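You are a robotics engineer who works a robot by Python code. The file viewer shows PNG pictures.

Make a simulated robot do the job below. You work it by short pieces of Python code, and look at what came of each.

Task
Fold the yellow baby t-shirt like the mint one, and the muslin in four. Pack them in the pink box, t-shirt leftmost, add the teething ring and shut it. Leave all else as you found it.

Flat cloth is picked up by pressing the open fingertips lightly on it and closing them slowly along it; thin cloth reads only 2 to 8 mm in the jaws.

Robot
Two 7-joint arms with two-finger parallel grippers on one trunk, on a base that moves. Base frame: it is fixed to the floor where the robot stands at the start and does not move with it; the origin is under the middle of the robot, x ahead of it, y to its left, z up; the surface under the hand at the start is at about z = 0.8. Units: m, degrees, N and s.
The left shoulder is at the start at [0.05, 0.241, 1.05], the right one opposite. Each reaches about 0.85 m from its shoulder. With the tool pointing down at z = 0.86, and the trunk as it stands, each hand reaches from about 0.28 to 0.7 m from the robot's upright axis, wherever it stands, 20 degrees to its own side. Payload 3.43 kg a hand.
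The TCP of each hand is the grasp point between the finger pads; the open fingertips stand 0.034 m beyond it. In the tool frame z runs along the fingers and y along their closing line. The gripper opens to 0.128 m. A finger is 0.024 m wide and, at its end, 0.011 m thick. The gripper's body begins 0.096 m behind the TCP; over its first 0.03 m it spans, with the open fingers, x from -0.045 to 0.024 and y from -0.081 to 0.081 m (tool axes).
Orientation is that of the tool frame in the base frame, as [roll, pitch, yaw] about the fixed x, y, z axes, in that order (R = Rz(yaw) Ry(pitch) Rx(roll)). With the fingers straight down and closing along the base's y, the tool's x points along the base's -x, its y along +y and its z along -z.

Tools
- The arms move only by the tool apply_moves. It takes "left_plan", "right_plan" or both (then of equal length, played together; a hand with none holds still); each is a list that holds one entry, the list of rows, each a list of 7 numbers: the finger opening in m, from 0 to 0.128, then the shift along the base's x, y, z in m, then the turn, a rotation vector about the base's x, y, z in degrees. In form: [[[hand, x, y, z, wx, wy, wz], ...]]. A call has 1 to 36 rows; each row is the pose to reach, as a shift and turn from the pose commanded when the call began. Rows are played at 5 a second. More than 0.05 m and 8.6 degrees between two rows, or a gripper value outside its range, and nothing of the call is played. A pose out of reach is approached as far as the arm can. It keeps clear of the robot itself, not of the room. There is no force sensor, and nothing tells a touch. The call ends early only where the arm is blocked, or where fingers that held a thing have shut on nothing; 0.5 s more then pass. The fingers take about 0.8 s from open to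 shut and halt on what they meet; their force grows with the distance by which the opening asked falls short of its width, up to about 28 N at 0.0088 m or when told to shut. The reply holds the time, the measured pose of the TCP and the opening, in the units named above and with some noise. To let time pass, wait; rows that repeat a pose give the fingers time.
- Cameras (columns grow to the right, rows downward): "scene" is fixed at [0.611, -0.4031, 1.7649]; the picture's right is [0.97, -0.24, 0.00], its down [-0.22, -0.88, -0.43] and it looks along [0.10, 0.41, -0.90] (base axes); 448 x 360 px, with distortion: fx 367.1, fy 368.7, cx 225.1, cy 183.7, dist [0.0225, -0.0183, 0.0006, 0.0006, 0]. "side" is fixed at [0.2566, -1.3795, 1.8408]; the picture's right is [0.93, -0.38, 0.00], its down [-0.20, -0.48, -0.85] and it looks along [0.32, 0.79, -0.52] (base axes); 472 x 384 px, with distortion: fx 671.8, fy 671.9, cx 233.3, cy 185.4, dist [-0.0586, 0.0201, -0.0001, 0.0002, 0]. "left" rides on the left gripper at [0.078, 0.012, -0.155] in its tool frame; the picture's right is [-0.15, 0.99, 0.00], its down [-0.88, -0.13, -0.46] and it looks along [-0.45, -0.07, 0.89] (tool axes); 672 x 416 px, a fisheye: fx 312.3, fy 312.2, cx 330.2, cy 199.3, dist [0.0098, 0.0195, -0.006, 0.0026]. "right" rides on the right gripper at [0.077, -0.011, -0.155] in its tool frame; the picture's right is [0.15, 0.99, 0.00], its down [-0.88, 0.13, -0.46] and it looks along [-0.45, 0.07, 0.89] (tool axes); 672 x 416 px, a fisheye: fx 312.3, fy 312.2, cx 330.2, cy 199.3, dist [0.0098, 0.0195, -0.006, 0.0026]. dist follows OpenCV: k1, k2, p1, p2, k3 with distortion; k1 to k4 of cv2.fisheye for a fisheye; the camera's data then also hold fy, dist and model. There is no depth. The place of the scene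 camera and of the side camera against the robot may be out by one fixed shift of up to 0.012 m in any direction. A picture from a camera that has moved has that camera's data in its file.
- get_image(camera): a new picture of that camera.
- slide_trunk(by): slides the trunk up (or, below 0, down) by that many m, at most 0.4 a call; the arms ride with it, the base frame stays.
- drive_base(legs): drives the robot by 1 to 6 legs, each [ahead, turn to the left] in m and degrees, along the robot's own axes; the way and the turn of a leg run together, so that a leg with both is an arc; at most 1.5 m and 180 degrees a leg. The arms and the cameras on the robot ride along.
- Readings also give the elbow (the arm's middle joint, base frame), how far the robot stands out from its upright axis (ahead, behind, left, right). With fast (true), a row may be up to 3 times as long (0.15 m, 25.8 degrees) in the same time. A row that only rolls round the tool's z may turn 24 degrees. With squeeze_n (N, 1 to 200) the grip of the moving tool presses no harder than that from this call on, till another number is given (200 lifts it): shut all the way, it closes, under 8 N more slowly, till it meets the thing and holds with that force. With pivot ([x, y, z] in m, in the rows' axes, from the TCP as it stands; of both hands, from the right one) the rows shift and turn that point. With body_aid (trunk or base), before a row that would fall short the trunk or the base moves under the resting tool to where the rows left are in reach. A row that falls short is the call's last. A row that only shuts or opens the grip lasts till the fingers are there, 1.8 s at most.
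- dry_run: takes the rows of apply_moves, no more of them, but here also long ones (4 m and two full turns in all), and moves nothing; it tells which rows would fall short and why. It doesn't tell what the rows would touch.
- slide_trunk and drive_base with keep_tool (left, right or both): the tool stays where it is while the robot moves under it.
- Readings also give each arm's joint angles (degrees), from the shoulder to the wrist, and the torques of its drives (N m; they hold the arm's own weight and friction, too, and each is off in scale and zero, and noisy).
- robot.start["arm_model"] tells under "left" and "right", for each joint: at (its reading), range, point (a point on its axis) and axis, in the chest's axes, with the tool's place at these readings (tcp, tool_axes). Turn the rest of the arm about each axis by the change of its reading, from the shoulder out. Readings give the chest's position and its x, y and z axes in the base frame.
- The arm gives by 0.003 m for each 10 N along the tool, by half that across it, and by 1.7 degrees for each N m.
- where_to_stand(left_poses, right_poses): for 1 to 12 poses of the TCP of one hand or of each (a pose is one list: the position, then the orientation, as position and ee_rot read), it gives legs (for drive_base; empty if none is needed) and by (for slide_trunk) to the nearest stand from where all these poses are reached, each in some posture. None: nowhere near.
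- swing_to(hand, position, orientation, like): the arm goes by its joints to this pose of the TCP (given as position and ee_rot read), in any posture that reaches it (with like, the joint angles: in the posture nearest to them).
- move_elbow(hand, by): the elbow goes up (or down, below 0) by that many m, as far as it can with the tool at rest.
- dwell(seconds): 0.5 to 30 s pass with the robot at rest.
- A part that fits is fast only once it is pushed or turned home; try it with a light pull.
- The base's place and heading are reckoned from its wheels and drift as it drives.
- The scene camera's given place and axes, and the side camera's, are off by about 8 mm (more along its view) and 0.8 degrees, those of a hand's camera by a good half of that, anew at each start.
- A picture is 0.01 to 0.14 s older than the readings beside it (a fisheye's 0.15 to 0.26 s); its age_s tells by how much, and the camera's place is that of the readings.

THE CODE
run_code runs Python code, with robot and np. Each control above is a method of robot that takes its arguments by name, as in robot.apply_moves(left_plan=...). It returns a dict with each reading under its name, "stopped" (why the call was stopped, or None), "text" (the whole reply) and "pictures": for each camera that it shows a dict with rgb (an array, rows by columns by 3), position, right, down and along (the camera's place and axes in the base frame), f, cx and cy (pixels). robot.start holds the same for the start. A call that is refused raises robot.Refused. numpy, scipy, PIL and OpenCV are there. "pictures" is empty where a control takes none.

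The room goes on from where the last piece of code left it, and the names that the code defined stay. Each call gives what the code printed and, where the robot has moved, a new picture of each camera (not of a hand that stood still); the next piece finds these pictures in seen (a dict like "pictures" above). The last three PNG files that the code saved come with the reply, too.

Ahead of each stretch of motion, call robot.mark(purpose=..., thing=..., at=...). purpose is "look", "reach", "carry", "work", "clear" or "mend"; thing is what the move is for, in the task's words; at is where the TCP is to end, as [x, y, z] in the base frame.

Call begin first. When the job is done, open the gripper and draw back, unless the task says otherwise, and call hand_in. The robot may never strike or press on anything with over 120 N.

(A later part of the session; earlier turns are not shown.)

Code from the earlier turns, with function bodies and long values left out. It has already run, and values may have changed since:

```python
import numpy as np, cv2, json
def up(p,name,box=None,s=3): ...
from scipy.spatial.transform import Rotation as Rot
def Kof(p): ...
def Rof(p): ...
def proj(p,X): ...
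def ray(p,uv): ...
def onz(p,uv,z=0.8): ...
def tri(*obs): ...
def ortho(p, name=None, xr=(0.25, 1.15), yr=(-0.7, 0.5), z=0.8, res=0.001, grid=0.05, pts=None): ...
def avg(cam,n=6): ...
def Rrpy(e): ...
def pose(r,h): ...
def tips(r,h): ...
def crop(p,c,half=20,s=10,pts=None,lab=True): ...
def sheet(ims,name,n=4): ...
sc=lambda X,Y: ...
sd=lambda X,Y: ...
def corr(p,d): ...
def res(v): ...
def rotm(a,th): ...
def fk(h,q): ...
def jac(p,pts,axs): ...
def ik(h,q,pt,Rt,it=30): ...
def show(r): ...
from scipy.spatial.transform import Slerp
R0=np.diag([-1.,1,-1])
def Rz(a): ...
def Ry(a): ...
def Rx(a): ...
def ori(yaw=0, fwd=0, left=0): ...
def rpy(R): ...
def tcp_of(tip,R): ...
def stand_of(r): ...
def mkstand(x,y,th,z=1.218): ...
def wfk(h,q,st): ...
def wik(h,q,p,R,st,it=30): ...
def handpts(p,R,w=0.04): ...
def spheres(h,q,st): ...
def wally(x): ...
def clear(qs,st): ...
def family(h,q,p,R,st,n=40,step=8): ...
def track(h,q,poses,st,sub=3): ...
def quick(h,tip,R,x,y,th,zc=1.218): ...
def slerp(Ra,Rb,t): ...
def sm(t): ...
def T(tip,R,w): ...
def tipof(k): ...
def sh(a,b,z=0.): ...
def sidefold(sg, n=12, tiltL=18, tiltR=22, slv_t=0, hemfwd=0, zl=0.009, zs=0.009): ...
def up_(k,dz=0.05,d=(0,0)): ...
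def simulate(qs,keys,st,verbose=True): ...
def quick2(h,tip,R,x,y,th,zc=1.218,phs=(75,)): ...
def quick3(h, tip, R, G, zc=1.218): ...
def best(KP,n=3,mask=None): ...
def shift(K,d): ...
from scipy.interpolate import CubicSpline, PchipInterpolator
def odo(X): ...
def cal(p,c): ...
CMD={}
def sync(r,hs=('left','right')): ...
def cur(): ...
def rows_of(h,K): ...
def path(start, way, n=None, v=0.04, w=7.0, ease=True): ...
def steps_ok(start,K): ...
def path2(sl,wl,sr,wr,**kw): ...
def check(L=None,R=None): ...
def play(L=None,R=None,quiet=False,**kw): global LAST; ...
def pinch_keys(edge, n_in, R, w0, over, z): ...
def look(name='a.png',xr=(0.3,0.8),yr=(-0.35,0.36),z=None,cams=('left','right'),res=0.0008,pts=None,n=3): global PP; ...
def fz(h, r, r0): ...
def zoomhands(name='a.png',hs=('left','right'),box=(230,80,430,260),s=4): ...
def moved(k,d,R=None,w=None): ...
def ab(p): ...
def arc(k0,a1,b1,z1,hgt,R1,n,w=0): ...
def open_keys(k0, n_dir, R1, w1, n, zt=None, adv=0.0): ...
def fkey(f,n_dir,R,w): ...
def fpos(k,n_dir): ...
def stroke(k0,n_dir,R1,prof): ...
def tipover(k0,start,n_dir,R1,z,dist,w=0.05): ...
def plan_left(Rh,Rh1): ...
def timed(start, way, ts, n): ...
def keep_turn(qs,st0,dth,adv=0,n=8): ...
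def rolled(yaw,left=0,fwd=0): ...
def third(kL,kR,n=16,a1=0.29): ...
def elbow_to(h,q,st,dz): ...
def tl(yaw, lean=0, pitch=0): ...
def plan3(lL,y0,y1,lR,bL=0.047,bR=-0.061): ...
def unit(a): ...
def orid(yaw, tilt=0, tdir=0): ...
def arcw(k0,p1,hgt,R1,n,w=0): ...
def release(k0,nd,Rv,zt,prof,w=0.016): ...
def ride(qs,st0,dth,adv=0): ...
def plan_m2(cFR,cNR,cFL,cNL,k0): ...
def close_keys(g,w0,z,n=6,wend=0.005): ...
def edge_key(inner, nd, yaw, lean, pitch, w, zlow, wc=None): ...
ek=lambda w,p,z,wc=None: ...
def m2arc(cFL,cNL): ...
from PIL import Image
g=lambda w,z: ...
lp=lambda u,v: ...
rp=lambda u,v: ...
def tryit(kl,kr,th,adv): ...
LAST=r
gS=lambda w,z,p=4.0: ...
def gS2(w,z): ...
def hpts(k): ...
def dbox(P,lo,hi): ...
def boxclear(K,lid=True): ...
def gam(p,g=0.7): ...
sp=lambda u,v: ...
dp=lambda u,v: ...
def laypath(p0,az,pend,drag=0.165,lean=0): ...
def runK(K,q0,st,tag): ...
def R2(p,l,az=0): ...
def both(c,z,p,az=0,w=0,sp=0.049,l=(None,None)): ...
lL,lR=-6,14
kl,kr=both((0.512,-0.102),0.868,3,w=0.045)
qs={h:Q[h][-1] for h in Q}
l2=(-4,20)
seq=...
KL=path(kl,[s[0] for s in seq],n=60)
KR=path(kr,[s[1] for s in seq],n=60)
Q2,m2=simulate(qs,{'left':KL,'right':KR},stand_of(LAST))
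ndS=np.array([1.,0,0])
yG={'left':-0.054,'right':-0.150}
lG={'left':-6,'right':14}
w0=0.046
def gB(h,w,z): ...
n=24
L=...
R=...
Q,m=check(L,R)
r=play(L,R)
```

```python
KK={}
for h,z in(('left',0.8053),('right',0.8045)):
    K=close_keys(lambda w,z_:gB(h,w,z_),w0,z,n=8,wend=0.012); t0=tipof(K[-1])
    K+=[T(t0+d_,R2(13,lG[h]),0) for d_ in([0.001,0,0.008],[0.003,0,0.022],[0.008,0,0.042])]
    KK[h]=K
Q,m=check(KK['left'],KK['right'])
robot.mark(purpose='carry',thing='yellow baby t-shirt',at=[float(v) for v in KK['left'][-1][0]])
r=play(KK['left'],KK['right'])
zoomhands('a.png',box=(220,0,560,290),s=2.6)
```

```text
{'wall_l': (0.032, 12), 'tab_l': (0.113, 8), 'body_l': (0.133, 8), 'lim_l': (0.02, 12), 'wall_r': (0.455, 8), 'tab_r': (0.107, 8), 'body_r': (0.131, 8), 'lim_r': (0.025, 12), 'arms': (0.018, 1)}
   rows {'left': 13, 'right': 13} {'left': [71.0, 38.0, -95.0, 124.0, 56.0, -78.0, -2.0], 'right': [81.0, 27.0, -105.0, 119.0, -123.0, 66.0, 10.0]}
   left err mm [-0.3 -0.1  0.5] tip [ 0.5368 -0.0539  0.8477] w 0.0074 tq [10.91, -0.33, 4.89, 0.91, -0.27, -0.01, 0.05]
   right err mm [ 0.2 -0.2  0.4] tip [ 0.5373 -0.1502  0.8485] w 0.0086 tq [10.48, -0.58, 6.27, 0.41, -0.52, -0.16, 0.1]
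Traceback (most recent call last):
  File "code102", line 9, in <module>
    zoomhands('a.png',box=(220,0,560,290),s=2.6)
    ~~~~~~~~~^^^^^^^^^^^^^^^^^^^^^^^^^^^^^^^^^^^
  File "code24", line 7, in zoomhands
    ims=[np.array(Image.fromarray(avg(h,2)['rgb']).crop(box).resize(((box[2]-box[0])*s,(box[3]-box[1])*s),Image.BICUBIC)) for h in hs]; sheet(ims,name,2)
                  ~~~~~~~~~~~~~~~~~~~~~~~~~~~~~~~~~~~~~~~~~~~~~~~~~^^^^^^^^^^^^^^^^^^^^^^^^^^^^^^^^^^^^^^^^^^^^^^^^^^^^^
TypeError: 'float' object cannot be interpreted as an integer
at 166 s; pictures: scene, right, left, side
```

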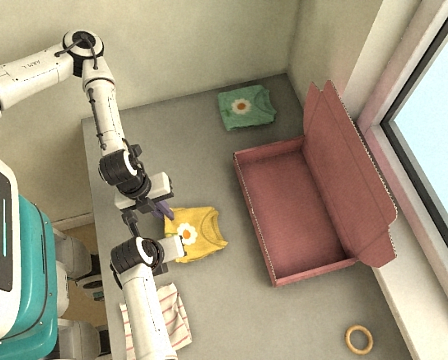

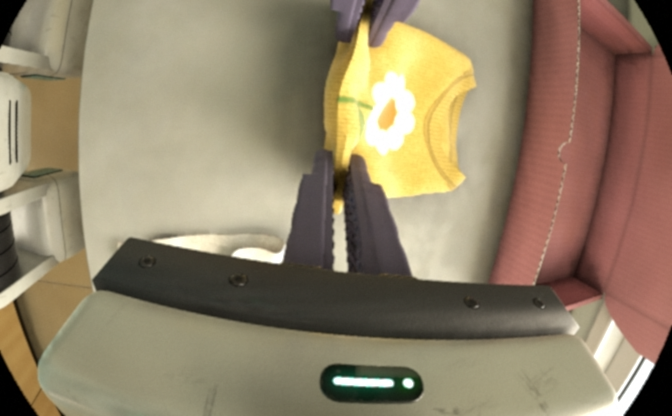

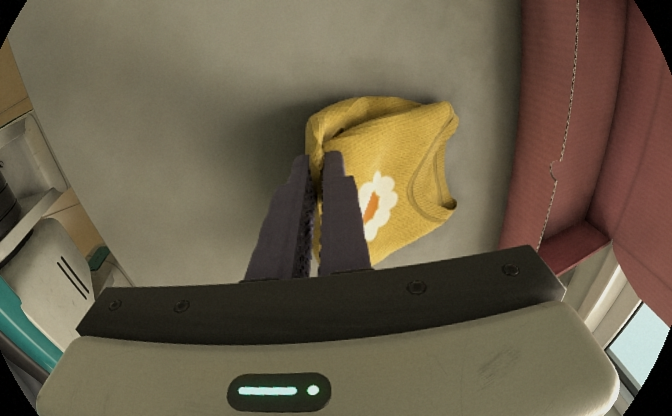

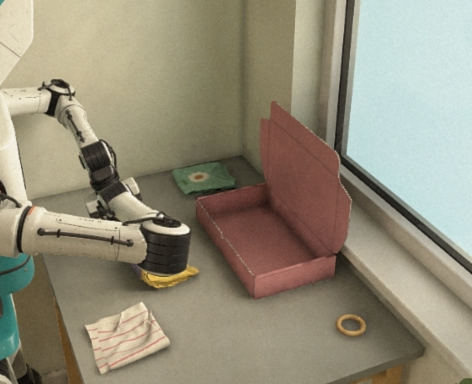

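```python
l2=(-2,19); sp=0.049
seq=[both((0.56,-0.102),0.892,14,sp=0.0485),both((0.61,-0.098),0.945,16),both((0.665,-0.08),0.995,20),both((0.73,-0.05),1.028,27,0.5,l=(-5,15)),both((0.84,-0.018),1.025,40,1,l=(-3.5,17)),both((0.912,-0.008),0.998,50,1.5,l=l2),both((0.933,-0.007),0.966,54,1.5,l=l2)]
KL=path(CMD['left'],[s[0] for s in seq],v=0.026); n=len(KL)
# the same timing for both hands
def follow(KL,seq):
    a=np.array([tipof(CMD['left'])]+[tipof(s[0]) for s in seq]); s=np.r_[0,np.cumsum(np.linalg.norm(np.diff(a,axis=0),axis=1))]
    t=np.arange(1,n+1)/n; t=(0.6*t+0.4*sm(t))*s[-1]; out=[]
    for j,h in enumerate(('left','right')):
        K=[CMD[h]]+[q[j] for q in seq]; f=PchipInterpolator(s,np.array([tipof(k) for k in K])); sl=Slerp(s,Rot.from_matrix([k[1] for k in K]))
        out.append([T(f(min(x,s[-1])),sl(min(x,s[-1])).as_matrix(),float(np.interp(x,s,[k[2] for k in K]))) for x in t])
    return out
KL,KR=follow(KL,seq)
Q,m=check(KL,KR); print(boxclear(KL),boxclear(KR)); print(np.round([np.linalg.norm(tipof(a)-tipof(b)) for a,b in zip(KL,KR)],4))
d=robot.dry_run(left_plan=[rows_of('left',KL)],right_plan=[rows_of('right',KR)]); print(d['text'][:300])
if 'every row' in d['text'] and m['wall_l'][0]>0.018 and m['arms'][0]>0.012:
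    robot.mark(purpose='carry',thing='yellow baby t-shirt',at=[float(v) for v in KL[-1][0]])
    r=play(KL,KR)
    PS=cal(avg('scene',6),'scene'); PD=cal(avg('side',6),'side'); PL=cal(avg('left',5),'left'); PR=cal(avg('right',5),'right')
    up(gam(PD),'a.png',box=(180,100,360,280),s=5.5)
    sheet([np.array(Image.fromarray(gam(p)['rgb']).crop((120,0,480,300)).resize((900,750),Image.LANCZOS)) for p in(PL,PR)],'b.png',2)
```

```text
{'wall_l': (0.028, 11), 'tab_l': (0.168, 0), 'body_l': (0.146, 0), 'lim_l': (0.02, 0), 'wall_r': (0.389, 17), 'tab_r': (0.163, 0), 'body_r': (0.143, 0), 'lim_r': (0.02, 21), 'arms': (0.018, 0)}
   rows {'left': 22, 'right': 22} {'left': [77.0, 28.0, -87.0, 70.0, 35.0, -47.0, -28.0], 'right': [82.0, -3.0, -100.0, 43.0, -129.0, 30.0, -28.0]}
{'front': (0.1149, 21), 'left': (0.0956, 21), 'right': (0.2715, 5), 'back': (0.0991, 21), 'floor': (0.0553, 0), 'lid': (0.023, 21)} {'front': (0.1098, 21), 'left': (0.1571, 21), 'right': (0.1824, 21), 'back': (0.0961, 21), 'floor': (0.0542, 0), 'lid': (0.0202, 21)}
[0.0964 0.0967 0.097  0.0973 0.0976 0.0979 0.0982 0.0981 0.098  0.098
 0.098  0.098  0.098  0.098  0.098  0.098  0.098  0.098  0.098  0.098
 0.098  0.098 ]
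every row is in reach
   left err mm [-0.1 -0.4 -0.4] tip [0.9316 0.0415 0.9657] w 0.0072 tq [17.72, 0.95, 5.28, 0.28, -0.48, 0.37, -0.03]
   right err mm [-0.4  0.2 -0.2] tip [ 0.9339 -0.0556  0.9659] w 0.0083 tq [15.78, -0.84, 5.06, -1.1, -0.68, -0.53, 0.12]
at 174 s; pictures: scene, right, left, side, a.png, b.png
```

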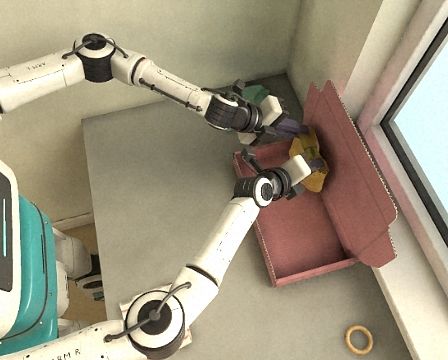

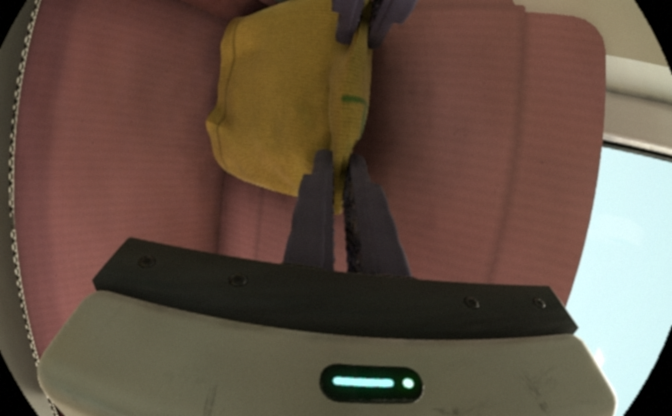

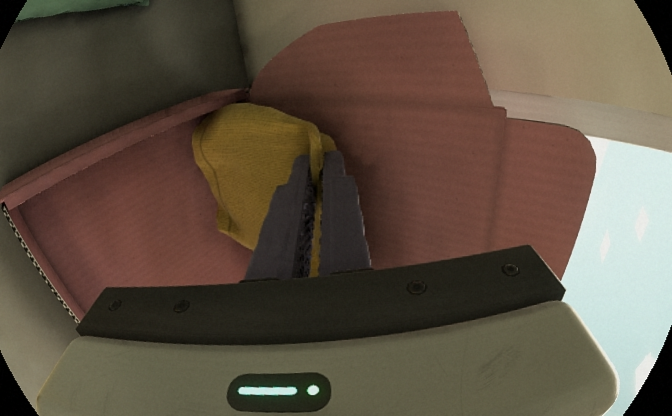

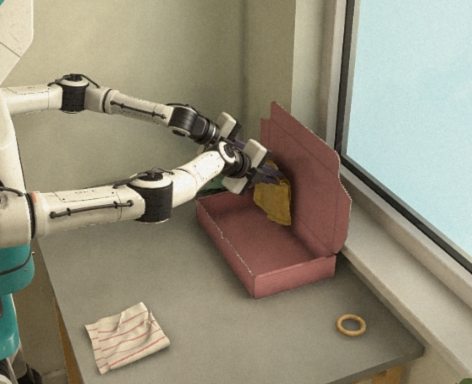

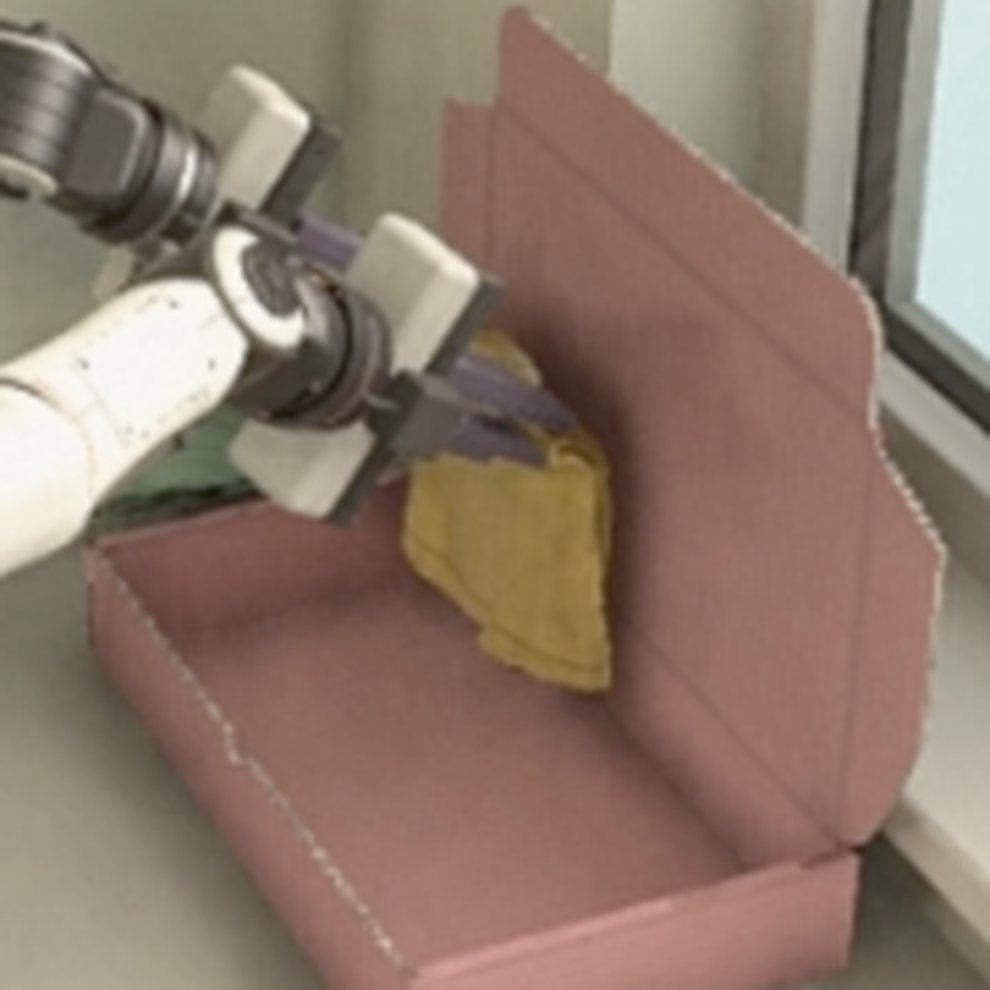

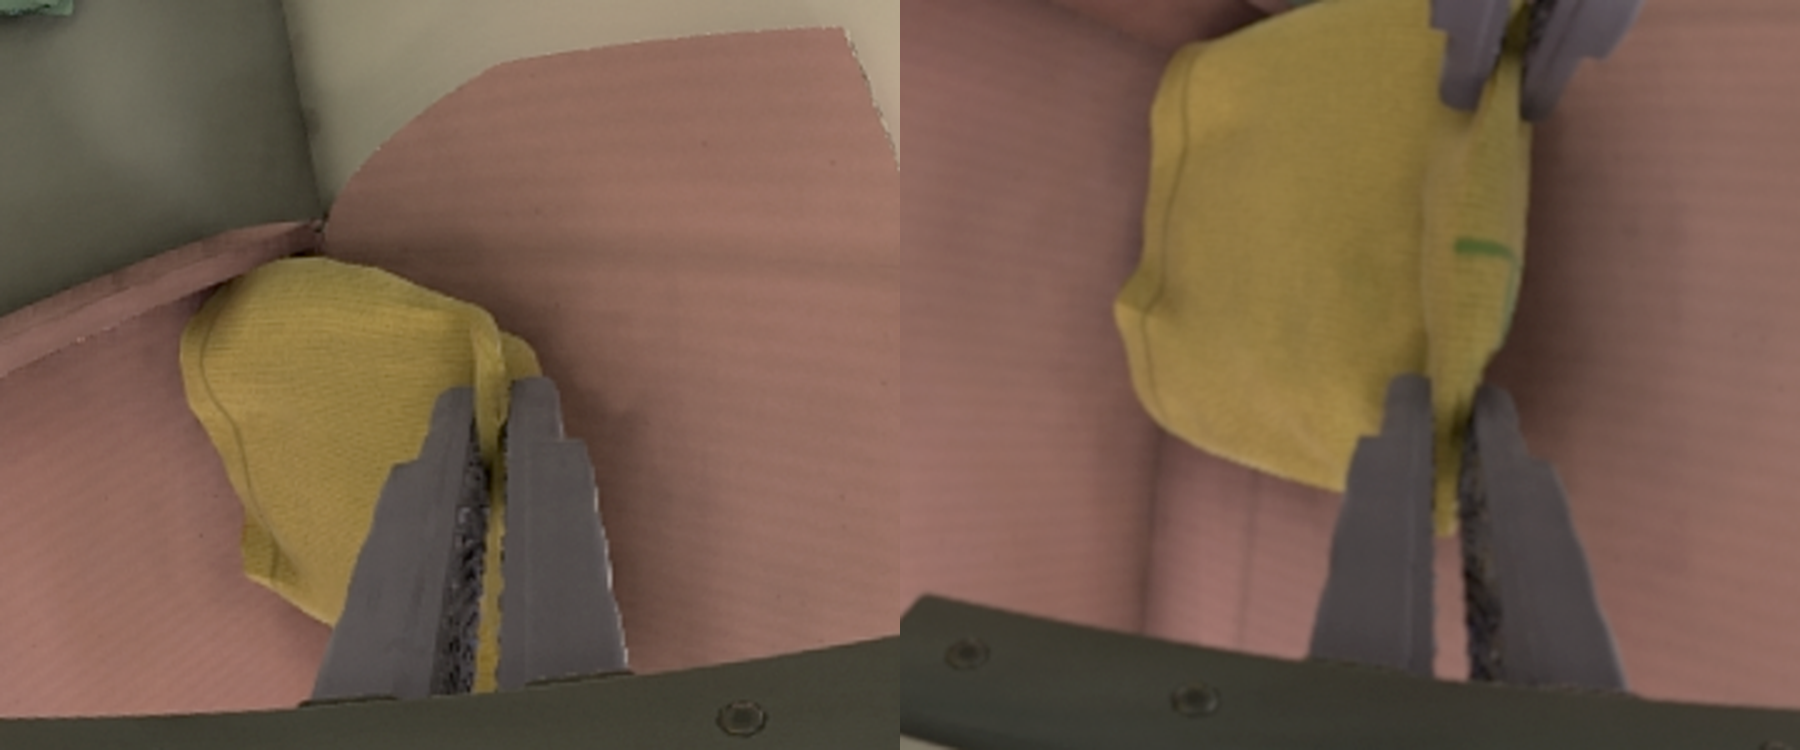

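```python
LIDP={'L':PL,'R':PR,'S':PS,'D':PD}
lp=lambda u,v:(PL,(120+u/2.5-0.5,v/2.5-0.5)); rp=lambda u,v:(PR,(120+(u-900)/2.5-0.5,v/2.5-0.5)); dp=lambda u,v:(PD,(180+u/5.5-0.5,100+v/5.5-0.5))
print('hem bump',tri(lp(245,573),rp(1116,307)),tri(lp(245,573),rp(1116,307),dp(480,645)))
print('hem R corner',tri(rp(1160,425),dp(605,690)))
print('hem L corner',tri(lp(185,350),rp(1160,75)),tri(lp(185,350),dp(405,548)))
for nm,a,b in [('flap tip',(847,29),(445,100)),]: print(nm,tri(lp(*a),dp(*b)))
```

```text
hem bump (array([ 0.9154, -0.0347,  0.8353]), [0.0017, 0.0017]) (array([ 0.9134, -0.0343,  0.8359]), [0.0007, 0.0031, 0.0028])
hem R corner (array([ 0.9573, -0.0765,  0.822 ]), [0.0014, 0.0014])
hem L corner (array([0.9222, 0.0564, 0.8259]), [0.0003, 0.0003]) (array([0.914 , 0.0594, 0.837 ]), [0.0025, 0.0025])
flap tip (array([0.9614, 0.1314, 1.0471]), [0.0009, 0.0009])
at 174 s; pictures: none, as the robot has not moved
```

```python
def follow(seq,v=0.02,n=None):
    a=np.array([tipof(CMD['left'])]+[tipof(s[0]) for s in seq]); s=np.r_[0,np.cumsum(np.linalg.norm(np.diff(a,axis=0),axis=1))]
    n=n or int(np.ceil(1.1*s[-1]/v)); t=np.arange(1,n+1)/n; t=(0.6*t+0.4*sm(t))*s[-1]; out=[]
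    for j,h in enumerate(('left','right')):
        K=[CMD[h]]+[q[j] for q in seq]; f=PchipInterpolator(s,np.array([tipof(k) for k in K])); sl=Slerp(s,Rot.from_matrix([k[1] for k in K]))
        out.append([T(f(min(x,s[-1])),sl(min(x,s[-1])).as_matrix(),float(np.interp(x,s,[k[2] for k in K]))) for x in t])
    return out
yb=-0.007
S1=[both((0.941,yb),0.960,56,1.5,l=l2),both((0.945,yb),0.952,57,1.5,l=l2),both((0.944,yb),0.946,57,1.5,l=l2)]
seq=[both((0.926,yb),0.939,54,1.5,l=l2),both((0.897,yb),0.931,48,1.5,l=l2),both((0.868,yb-0.001),0.915,41,1.5,l=l2),both((0.839,yb-0.001),0.889,33,1.5,l=l2),both((0.815,yb-0.002),0.857,25,1.5,l=l2),both((0.801,yb-0.002),0.826,19,1.5,l=l2)]
c0=dict(CMD); CMD['left'],CMD['right']=S1[-1]; KL,KR=follow(seq,0.016); CMD.update(c0)
KL=[s[0] for s in S1]+KL; KR=[s[1] for s in S1]+KR
Q,m=check(KL,KR); print(boxclear(KL),boxclear(KR),Q['right'][:,3].round(0))
d=robot.dry_run(left_plan=[rows_of('left',KL)],right_plan=[rows_of('right',KR)]); print(d['text'][:300])
if 'every row' in d['text'] and min(v[0] for v in boxclear(KL+KR).values())>0.006:
    robot.mark(purpose='carry',thing='yellow baby t-shirt',at=[float(v) for v in KL[-1][0]])
    r=play(KL,KR)
    look('a.png',(0.72,1.0),(-0.15,0.13),0.812,('left','right'),0.0005)
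```

```text
{'wall_l': (0.061, 9), 'tab_l': (0.124, 16), 'body_l': (0.206, 2), 'lim_l': (0.049, 2), 'wall_r': (0.388, 11), 'tab_r': (0.111, 16), 'body_r': (0.138, 2), 'lim_r': (0.018, 2), 'arms': (0.023, 2)}
   rows {'left': 17, 'right': 17} {'left': [73.0, 27.0, -89.0, 66.0, 67.0, -63.0, -45.0], 'right': [74.0, -4.0, -92.0, 40.0, -99.0, 50.0, -49.0]}
{'front': (0.0139, 16), 'left': (0.0191, 16), 'right': (0.2857, 16), 'back': (0.0759, 2), 'floor': (0.0195, 16), 'lid': (0.0115, 1)} {'front': (0.0134, 16), 'left': (0.1243, 16), 'right': (0.1437, 16), 'back': (0.0732, 2), 'floor': (0.0162, 16), 'lid': (0.0086, 1)} [39. 37. 36. 40. 43. 47. 50. 53. 54. 54. 54. 53. 51. 49. 46. 43. 40.]
every row is in reach
   left err mm [-0.  -0.1 -0.2] tip [0.7997 0.0399 0.8258] w 0.007 tq [16.21, 0.15, 4.92, 0.24, -0.2, 0.3, 0.1]
   right err mm [-0.8 -0.3 -0.4] tip [ 0.8014 -0.0582  0.8256] w 0.0081 tq [15.44, -2.37, 4.12, -0.32, -0.18, -0.41, 0.09]
at 178 s; pictures: scene, right, left, side, a.png
```

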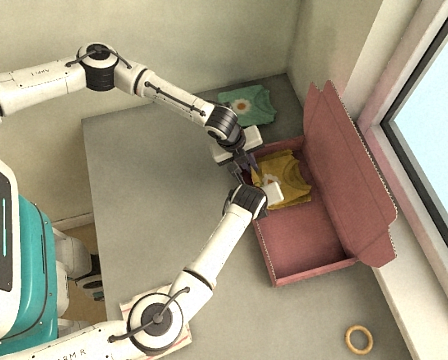

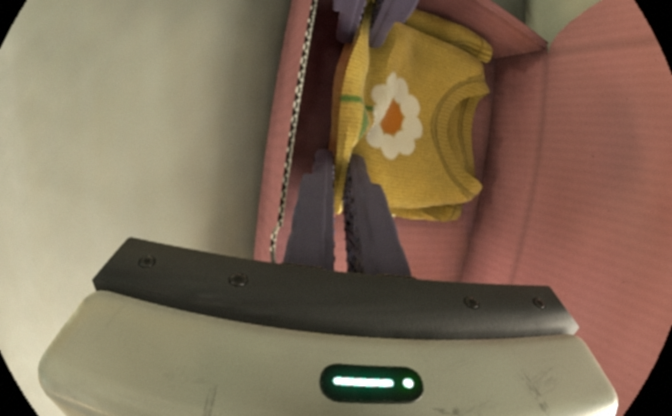

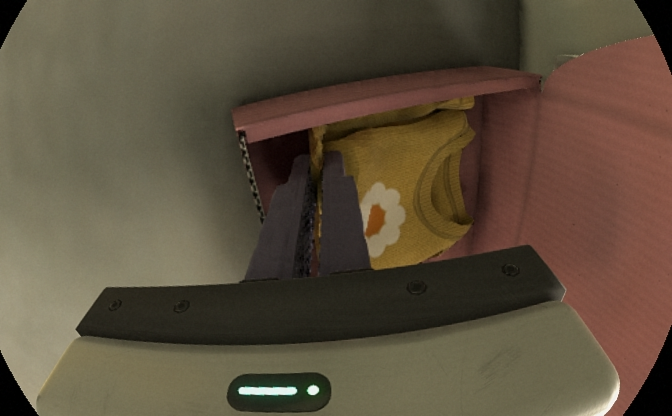

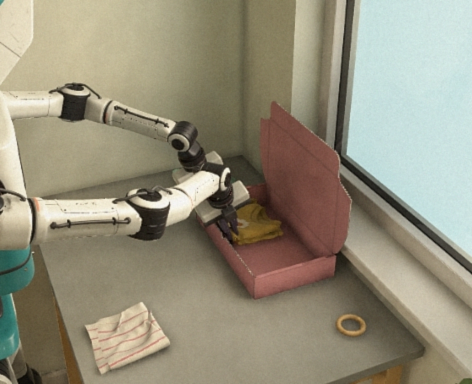

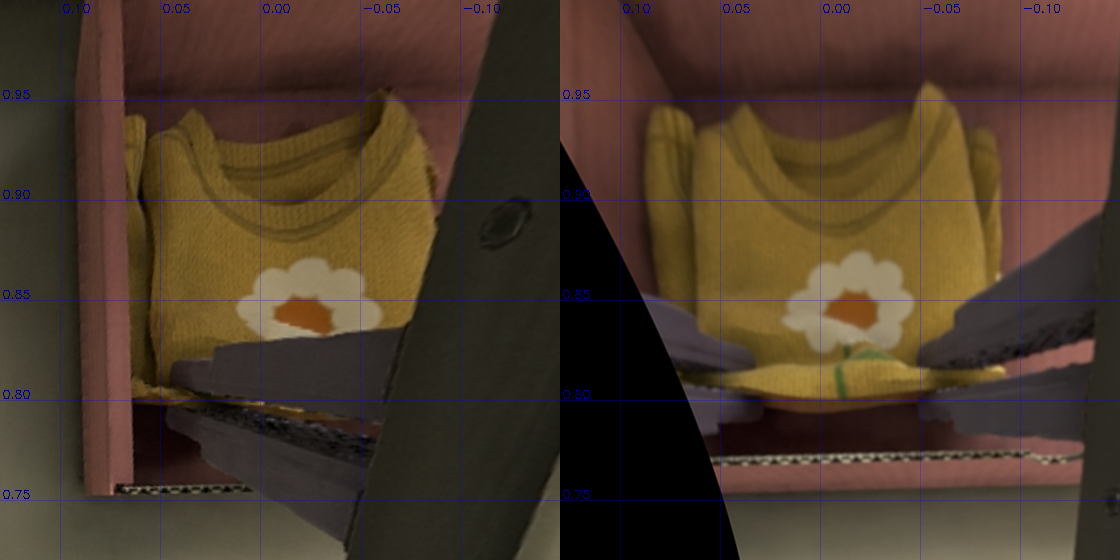

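```python
wo=0.021
rel=[both((0.8015,yb-0.002),0.826,19,1.5,w=wo,l=l2),both((0.8015,yb-0.002),0.826,19,1.5,w=wo,l=l2),both((0.798,yb-0.002),0.836,19,1.5,w=wo,l=l2),both((0.792,yb-0.002),0.852,19,1.5,w=wo,l=l2),both((0.781,yb-0.002),0.878,19,1.5,w=wo,l=l2)]
c0=dict(CMD); CMD['left'],CMD['right']=rel[-1]
KL,KR=follow([both((0.74,-0.03),0.915,15,-5,w=0.03,l=(-3,17)),both((0.66,-0.10),0.925,6,-25,w=0.04,l=(-4,16)),both((0.60,-0.14),0.915,0,-42,w=0.044)],0.034); CMD.update(c0)
KL=[s[0] for s in rel]+KL; KR=[s[1] for s in rel]+KR
Q,m=check(KL,KR); print(boxclear(KL),boxclear(KR)); qs={h:Q[h][-1] for h in Q}
for dth in(-18,-22,-26):
    st1,K1=ride(qs,stand_of(LAST),dth); print(dth,tipof(K1['left']).round(3),tipof(K1['right']).round(3))
    seq=[both((0.458,-0.362),0.86,-3,-90,w=0.044,sp=0.048),both((0.458,-0.362),0.803,-4,-90,w=0.044,sp=0.048),both((0.458,-0.345),0.803,-10,-90,sp=0.048),both((0.46,-0.31),0.88,-8,-90,sp=0.048),both((0.48,-0.27),0.95,0,-85,sp=0.048),both((0.56,-0.28),1.0,8,-55,sp=0.048)]
    A=path(K1['left'],[s[0] for s in seq],n=40); B=path(K1['right'],[s[1] for s in seq],n=40)
    Q2,m2=simulate(qs,{'left':A,'right':B},st1); print('  L min',Q2['left'].min(0).round(0),'max',Q2['left'].max(0).round(0)); print('  R min',Q2['right'].min(0).round(0),'max',Q2['right'].max(0).round(0))
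```

```text
{'wall_l': (0.052, 6), 'tab_l': (0.124, 0), 'body_l': (0.195, 12), 'lim_l': (0.027, 12), 'wall_r': (0.388, 4), 'tab_r': (0.111, 0), 'body_r': (0.137, 0), 'lim_r': (0.019, 0), 'arms': (0.019, 10)}
   rows {'left': 13, 'right': 13} {'left': [82.0, 18.0, -86.0, 83.0, 88.0, -88.0, -69.0], 'right': [84.0, 30.0, -93.0, 116.0, -106.0, 76.0, 41.0]}
{'front': (0.0054, 0), 'left': (0.0189, 0), 'right': (0.1886, 12), 'back': (0.1417, 0), 'floor': (0.0166, 0), 'lid': (0.1276, 0)} {'front': (0.0049, 1), 'left': (0.124, 3), 'right': (0.1436, 0), 'back': (0.1406, 1), 'floor': (0.0133, 0), 'lid': (0.1229, 1)}
-18 [ 0.624 -0.253  0.915] [ 0.539 -0.302  0.915]
   {'wall_l': (0.216, 39), 'tab_l': (0.117, 17), 'body_l': (0.116, 16), 'lim_l': (0.011, 17), 'wall_r': (0.553, 28), 'tab_r': (0.11, 17), 'body_r': (0.069, 24), 'lim_r': (0.001, 10), 'arms': (0.013, 34)}
  L min [ 72. -12. -98.  61.  82. -93. -89.] max [ 87.  25. -80. 100.  91. -83. -55.]
  R min [  64.   23. -106.  119. -140.   67.   42.] max [  91.   50.  -84.  143. -101.   94.   92.]
-22 [ 0.616 -0.286  0.915] [ 0.528 -0.328  0.915]
   {'wall_l': (0.216, 39), 'tab_l': (0.116, 16), 'body_l': (0.129, 16), 'lim_l': (0.017, 16), 'wall_r': (0.553, 28), 'tab_r': (0.11, 16), 'body_r': (0.075, 24), 'lim_r': (0.005, 10), 'arms': (0.013, 34)}
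  L min [ 72.  -6. -97.  65.  81. -93. -85.] max [ 87.  31. -80. 104.  92. -83. -52.]
  R min [  65.   20. -105.  119. -137.   66.   39.] max [  91.   46.  -84.  139. -101.   93.   88.]
-26 [ 0.605 -0.317  0.915] [ 0.515 -0.354  0.915]
   {'wall_l': (0.216, 39), 'tab_l': (0.117, 15), 'body_l': (0.144, 15), 'lim_l': (0.022, 15), 'wall_r': (0.553, 27), 'tab_r': (0.111, 15), 'body_r': (0.078, 24), 'lim_r': (0.008, 21), 'arms': (0.013, 34)}
  L min [ 72.  -1. -97.  71.  81. -93. -81.] max [ 87.  37. -79. 108.  92. -83. -50.]
  R min [  66.   16. -105.  116. -135.   67.   36.] max [  91.   41.  -85.  136. -101.   92.   85.]
at 178 s; pictures: none, as the robot has not moved
```

```python
rel=[both((0.804,yb-0.002),0.826,18.5,1.5,w=wo,l=l2),both((0.804,yb-0.002),0.826,18.5,1.5,w=wo,l=l2),both((0.800,yb-0.002),0.836,18.5,1.5,w=wo,l=l2),both((0.794,yb-0.002),0.852,19,1.5,w=wo,l=l2),both((0.783,yb-0.002),0.878,19,1.5,w=wo,l=l2)]
c0=dict(CMD); CMD['left'],CMD['right']=rel[-1]
KL,KR=follow([both((0.74,-0.03),0.915,15,-5,w=0.03,l=(-3,17)),both((0.66,-0.10),0.925,6,-25,w=0.04,l=(-4,16)),both((0.60,-0.14),0.915,0,-42,w=0.044)],0.034); CMD.update(c0)
KL=[s[0] for s in rel]+KL; KR=[s[1] for s in rel]+KR
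Q,m=check(KL,KR); print(boxclear(KL),boxclear(KR))
d=robot.dry_run(left_plan=[rows_of('left',KL)],right_plan=[rows_of('right',KR)]); print(d['text'][:300])
if 'every row' in d['text']:
    robot.mark(purpose='clear',thing='yellow baby t-shirt',at=[float(v) for v in KL[-1][0]])
    r=play(KL,KR)
    PS=cal(avg('scene',8),'scene'); PD=cal(avg('side',8),'side'); PL=cal(avg('left',5),'left')
    sheet([ortho(gam(P_),None,xr=(0.72,1.0),yr=(-0.15,0.13),z=0.815,res=0.0005) for P_ in(PS,PD,PL)],'a.png',3)
    up(gam(PD),'b.png',box=(190,170,310,260),s=9)
```

```text
{'wall_l': (0.052, 6), 'tab_l': (0.125, 0), 'body_l': (0.195, 12), 'lim_l': (0.027, 12), 'wall_r': (0.388, 5), 'tab_r': (0.112, 0), 'body_r': (0.134, 0), 'lim_r': (0.018, 0), 'arms': (0.019, 10)}
   rows {'left': 13, 'right': 13} {'left': [82.0, 18.0, -86.0, 83.0, 88.0, -88.0, -69.0], 'right': [84.0, 30.0, -93.0, 116.0, -106.0, 76.0, 41.0]}
{'front': (0.0082, 0), 'left': (0.019, 0), 'right': (0.1886, 12), 'back': (0.1392, 1), 'floor': (0.0168, 1), 'lid': (0.1238, 0)} {'front': (0.0076, 0), 'left': (0.1241, 3), 'right': (0.1437, 1), 'back': (0.1381, 1), 'floor': (0.0135, 1), 'lid': (0.1192, 1)}
every row is in reach
   left err mm [-0.2 -0.6 -0.2] tip [ 0.6325 -0.1041  0.9148] w 0.043 tq [15.93, 0.41, 5.01, -0.05, 0.19, 0.05, 0.06]
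   right err mm [-0.4 -0.3  0. ] tip [ 0.5669 -0.1766  0.915 ] w 0.0425 tq [11.37, -0.74, 7.04, -0.73, -0.27, -0.07, 0.03]
at 181 s; pictures: scene, right, left, side, a.png, b.png
```

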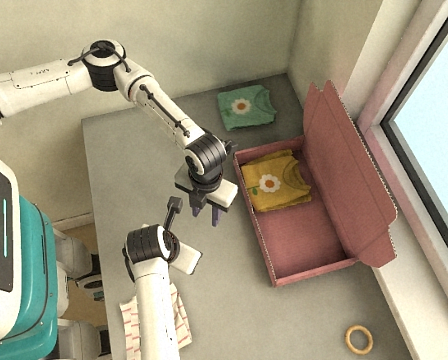

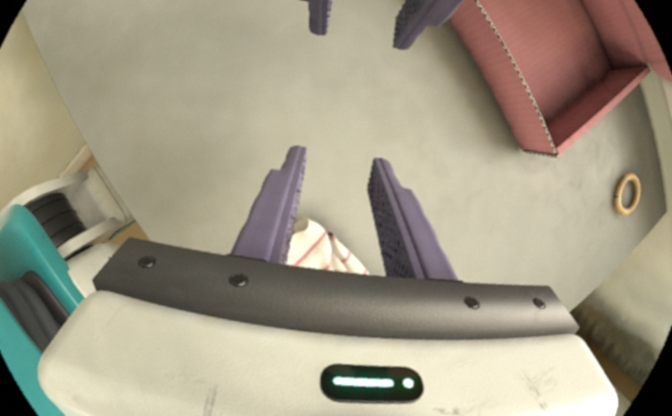

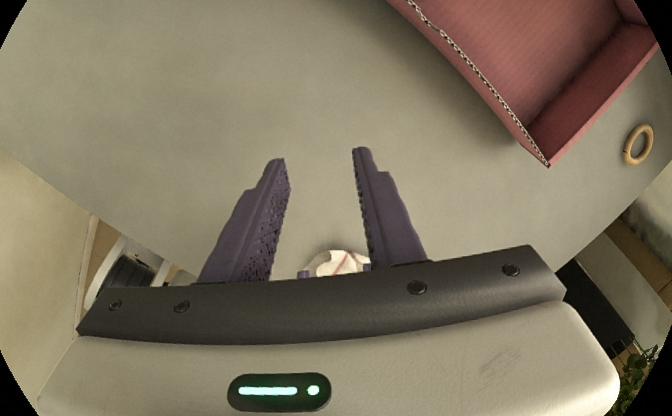

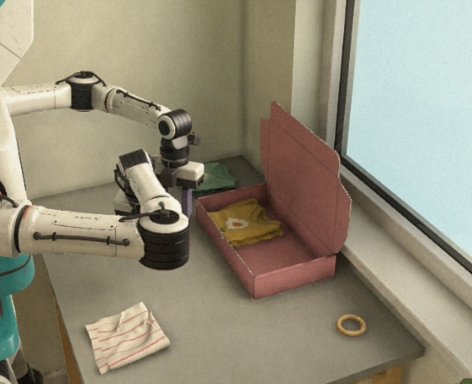

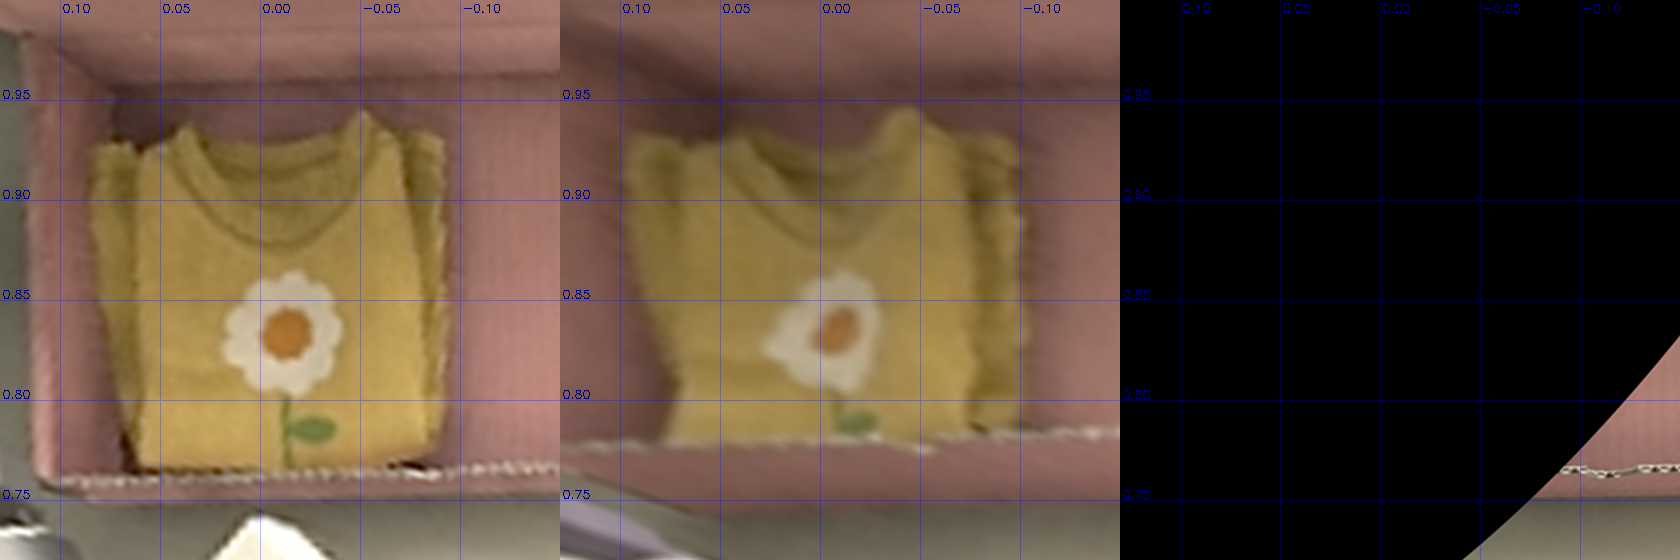

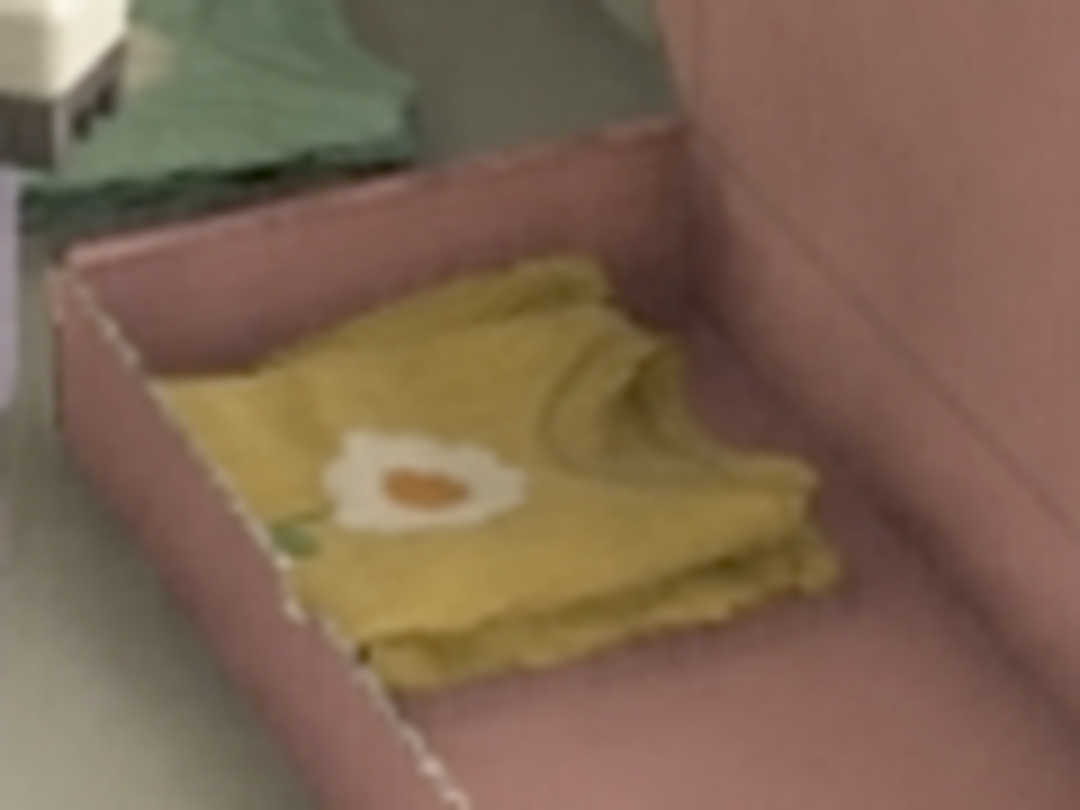

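```python
PRE={'R':cal(avg('right',5),'right'),'L':PL}
robot.mark(purpose='reach',thing='muslin',at=[0.53,-0.33,0.95])
r=robot.drive_base(legs=[[0,-22]]); LAST=r; sync(r); show(r)
seq=[both((0.485,-0.352),0.885,-2,-80,w=0.044,sp=0.048),both((0.460,-0.360),0.858,-3,-90,w=0.044,sp=0.048)]
KL,KR=follow(seq,0.025); Q,m=check(KL,KR)
d=robot.dry_run(left_plan=[rows_of('left',KL)],right_plan=[rows_of('right',KR)]); print(d['text'][:300])
if 'every row' in d['text'] and m['arms'][0]>0.01:
    robot.mark(purpose='reach',thing='muslin',at=[float(v) for v in KR[-1][0]])
    r=play(KL,KR)
    look('a.png',(0.33,0.58),(-0.46,-0.18),0.808,('left','right'),0.0004)
```

```text
t 183.4 stopped None base [0.1559, -0.1491, -20.9] chest [0.1565, -0.1512, 1.2243] out [0.58, 0.28, 0.38, 0.44]
  left [0.6181, -0.2861, 0.9489] [-179.9, 6.1, 25.8] w 0.043 q [82.5, 18.3, -86.8, 82.7, 88.6, -87.8, -69.1] elb [0.596, 0.022, 1.186] tq [15.17, -0.35, 5.22, 0.39, 0.15, 0.02, 0.03]
  right [0.5197, -0.3337, 0.948] [179.9, -14.0, 25.6] w 0.0425 q [85.8, 29.9, -94.7, 116.1, -105.6, 75.0, 41.6] elb [0.327, -0.622, 1.203] tq [11.43, 0.46, 6.38, -0.46, -0.44, -0.25, 0.05]
   {'wall_l': (0.253, 0), 'tab_l': (0.18, 6), 'body_l': (0.148, 6), 'lim_l': (0.022, 6), 'wall_r': (0.628, 0), 'tab_r': (0.175, 6), 'body_r': (0.097, 6), 'lim_r': (0.005, 6), 'arms': (0.018, 5)}
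   rows {'left': 7, 'right': 7} {'left': [78.0, -1.0, -93.0, 76.0, 85.0, -87.0, -81.0], 'right': [75.0, 43.0, -102.0, 139.0, -127.0, 79.0, 80.0]}
every row is in reach
   left err mm [-0.4  0.3 -0.5] tip [ 0.5078 -0.3597  0.8575] w 0.043 tq [14.03, -1.8, 5.28, 0.57, 0.13, 0.04, 0.04]
   right err mm [-0.2  0.3 -0. ] tip [ 0.4117 -0.3596  0.8579] w 0.0425 tq [8.91, 1.34, 5.2, 1.3, -0.34, -0.12, 0.09]
at 185 s; pictures: scene, right, left, side, a.png
```

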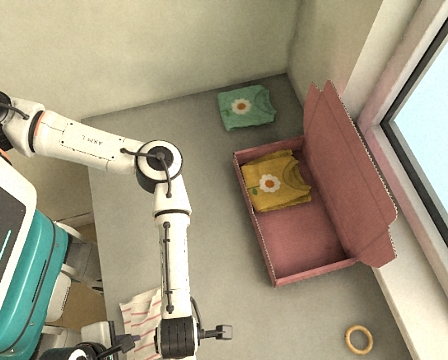

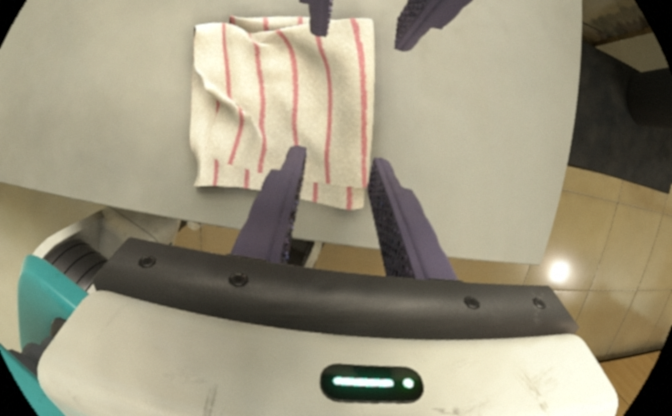

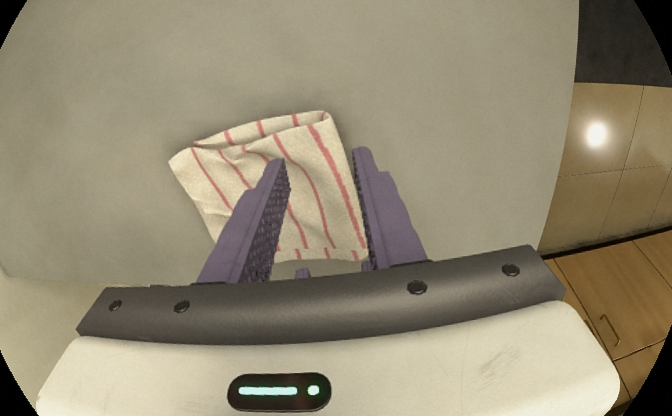

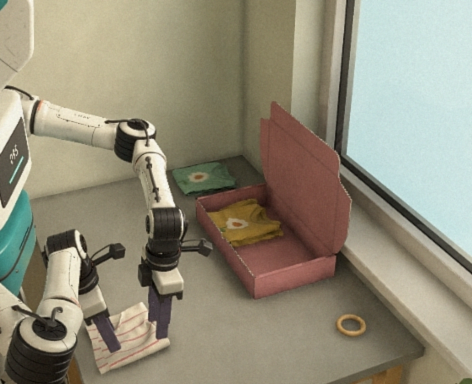

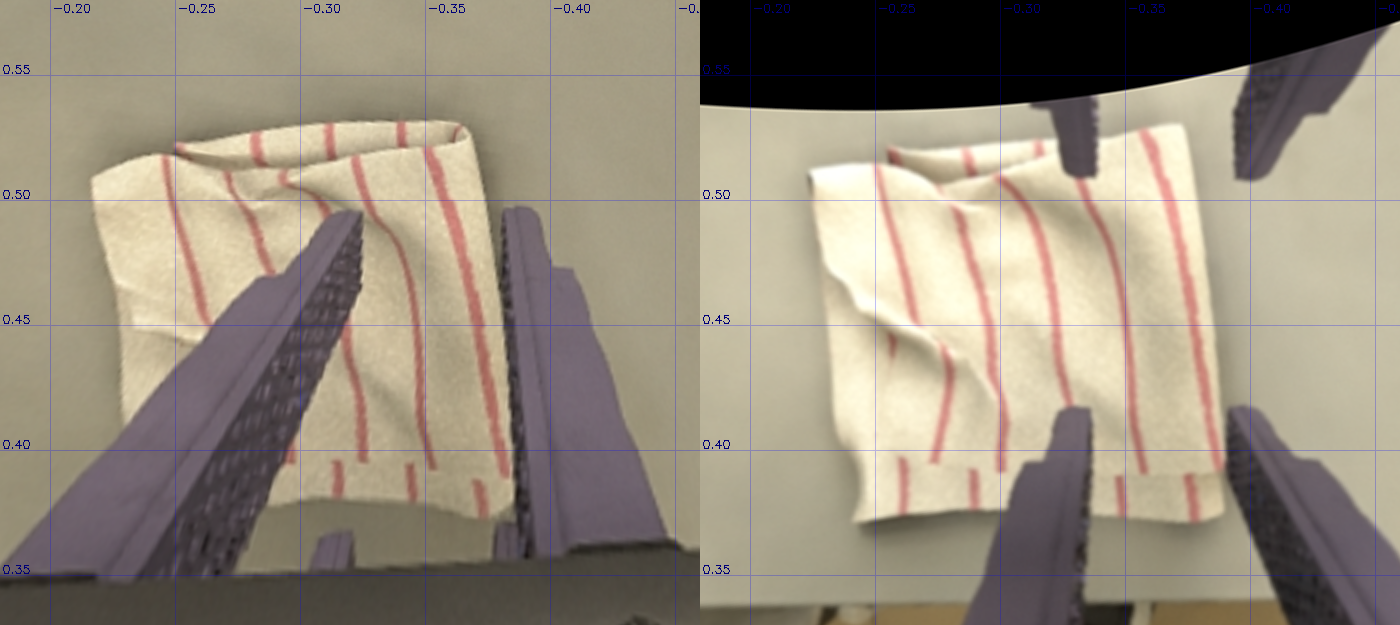

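```python
azM=-83; ndM=np.array([*unit(azM+180)[:2],0.]); iM={'left':np.array([0.499,-0.3395]),'right':np.array([0.4055,-0.351])}; w0=0.044
def gM(h,w,z):
    p=3.6+6.4*np.clip((w0-w)/0.038,0,1)
    return fkey([*iM[h],z+0.012*abs(np.sin(np.radians(lG[h])))],-ndM,R2(-p,lG[h],azM),w)
KK={}
for h in('left','right'):
    K=path(CMD[h],[gM(h,w0,0.826)],n=2,ease=False)+[gM(h,w0,0.811),gM(h,w0,0.8045),gM(h,w0,0.8010),gM(h,w0,0.8010)]
    K+=close_keys(lambda w,z_:gM(h,w,z_),w0,0.8010,n=8,wend=0.006); t0=tipof(K[-1])
    K+=[T(t0+ndM*a+[0,0,b],R2(-10+c,lG[h],azM),0) for a,b,c in((0.001,0.008,0),(0.003,0.022,1),(0.009,0.042,2))]
    KK[h]=K
Q,m=check(KK['left'],KK['right']); print(tipof(KK['left'][5]).round(4),tipof(KK['right'][5]).round(4))
d=robot.dry_run(left_plan=[rows_of('left',KK['left'])],right_plan=[rows_of('right',KK['right'])]); print(d['text'][:300])
if 'every row' in d['text'] and m['arms'][0]>0.01:
    robot.mark(purpose='reach',thing='muslin',at=[float(v) for v in KK['right'][5][0]])
    r=play(KK['left'],KK['right'])
    zoomhands('a.png',box=(170,0,470,290),s=3)
    up(avg('side',6),'c.png',box=(60,270,210,384),s=7)
```

```text
{'wall_l': (0.27, 18), 'tab_l': (0.115, 14), 'body_l': (0.133, 14), 'lim_l': (0.018, 14), 'wall_r': (0.644, 18), 'tab_r': (0.11, 14), 'body_r': (0.098, 18), 'lim_r': (0.006, 18), 'arms': (0.016, 3)}
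   rows {'left': 19, 'right': 19} {'left': [76.0, -0.0, -94.0, 78.0, 85.0, -90.0, -73.0], 'right': [74.0, 46.0, -104.0, 138.0, -127.0, 69.0, 70.0]}
[ 0.5017 -0.3613  0.8009] [ 0.4082 -0.3728  0.8025]
every row is in reach
   left err mm [0.1 0.  0.3] tip [ 0.4984 -0.3335  0.844 ] w 0.0029 tq [13.94, -1.43, 5.03, 0.11, -0.04, -0.43, 0.03]
   right err mm [0.3 0.2 0.3] tip [ 0.4053 -0.3449  0.8458] w 0.0106 tq [7.43, 1.45, 4.52, 1.81, 0.06, -0.14, 0.03]
at 190 s; pictures: scene, right, left, side, a.png, c.png
```

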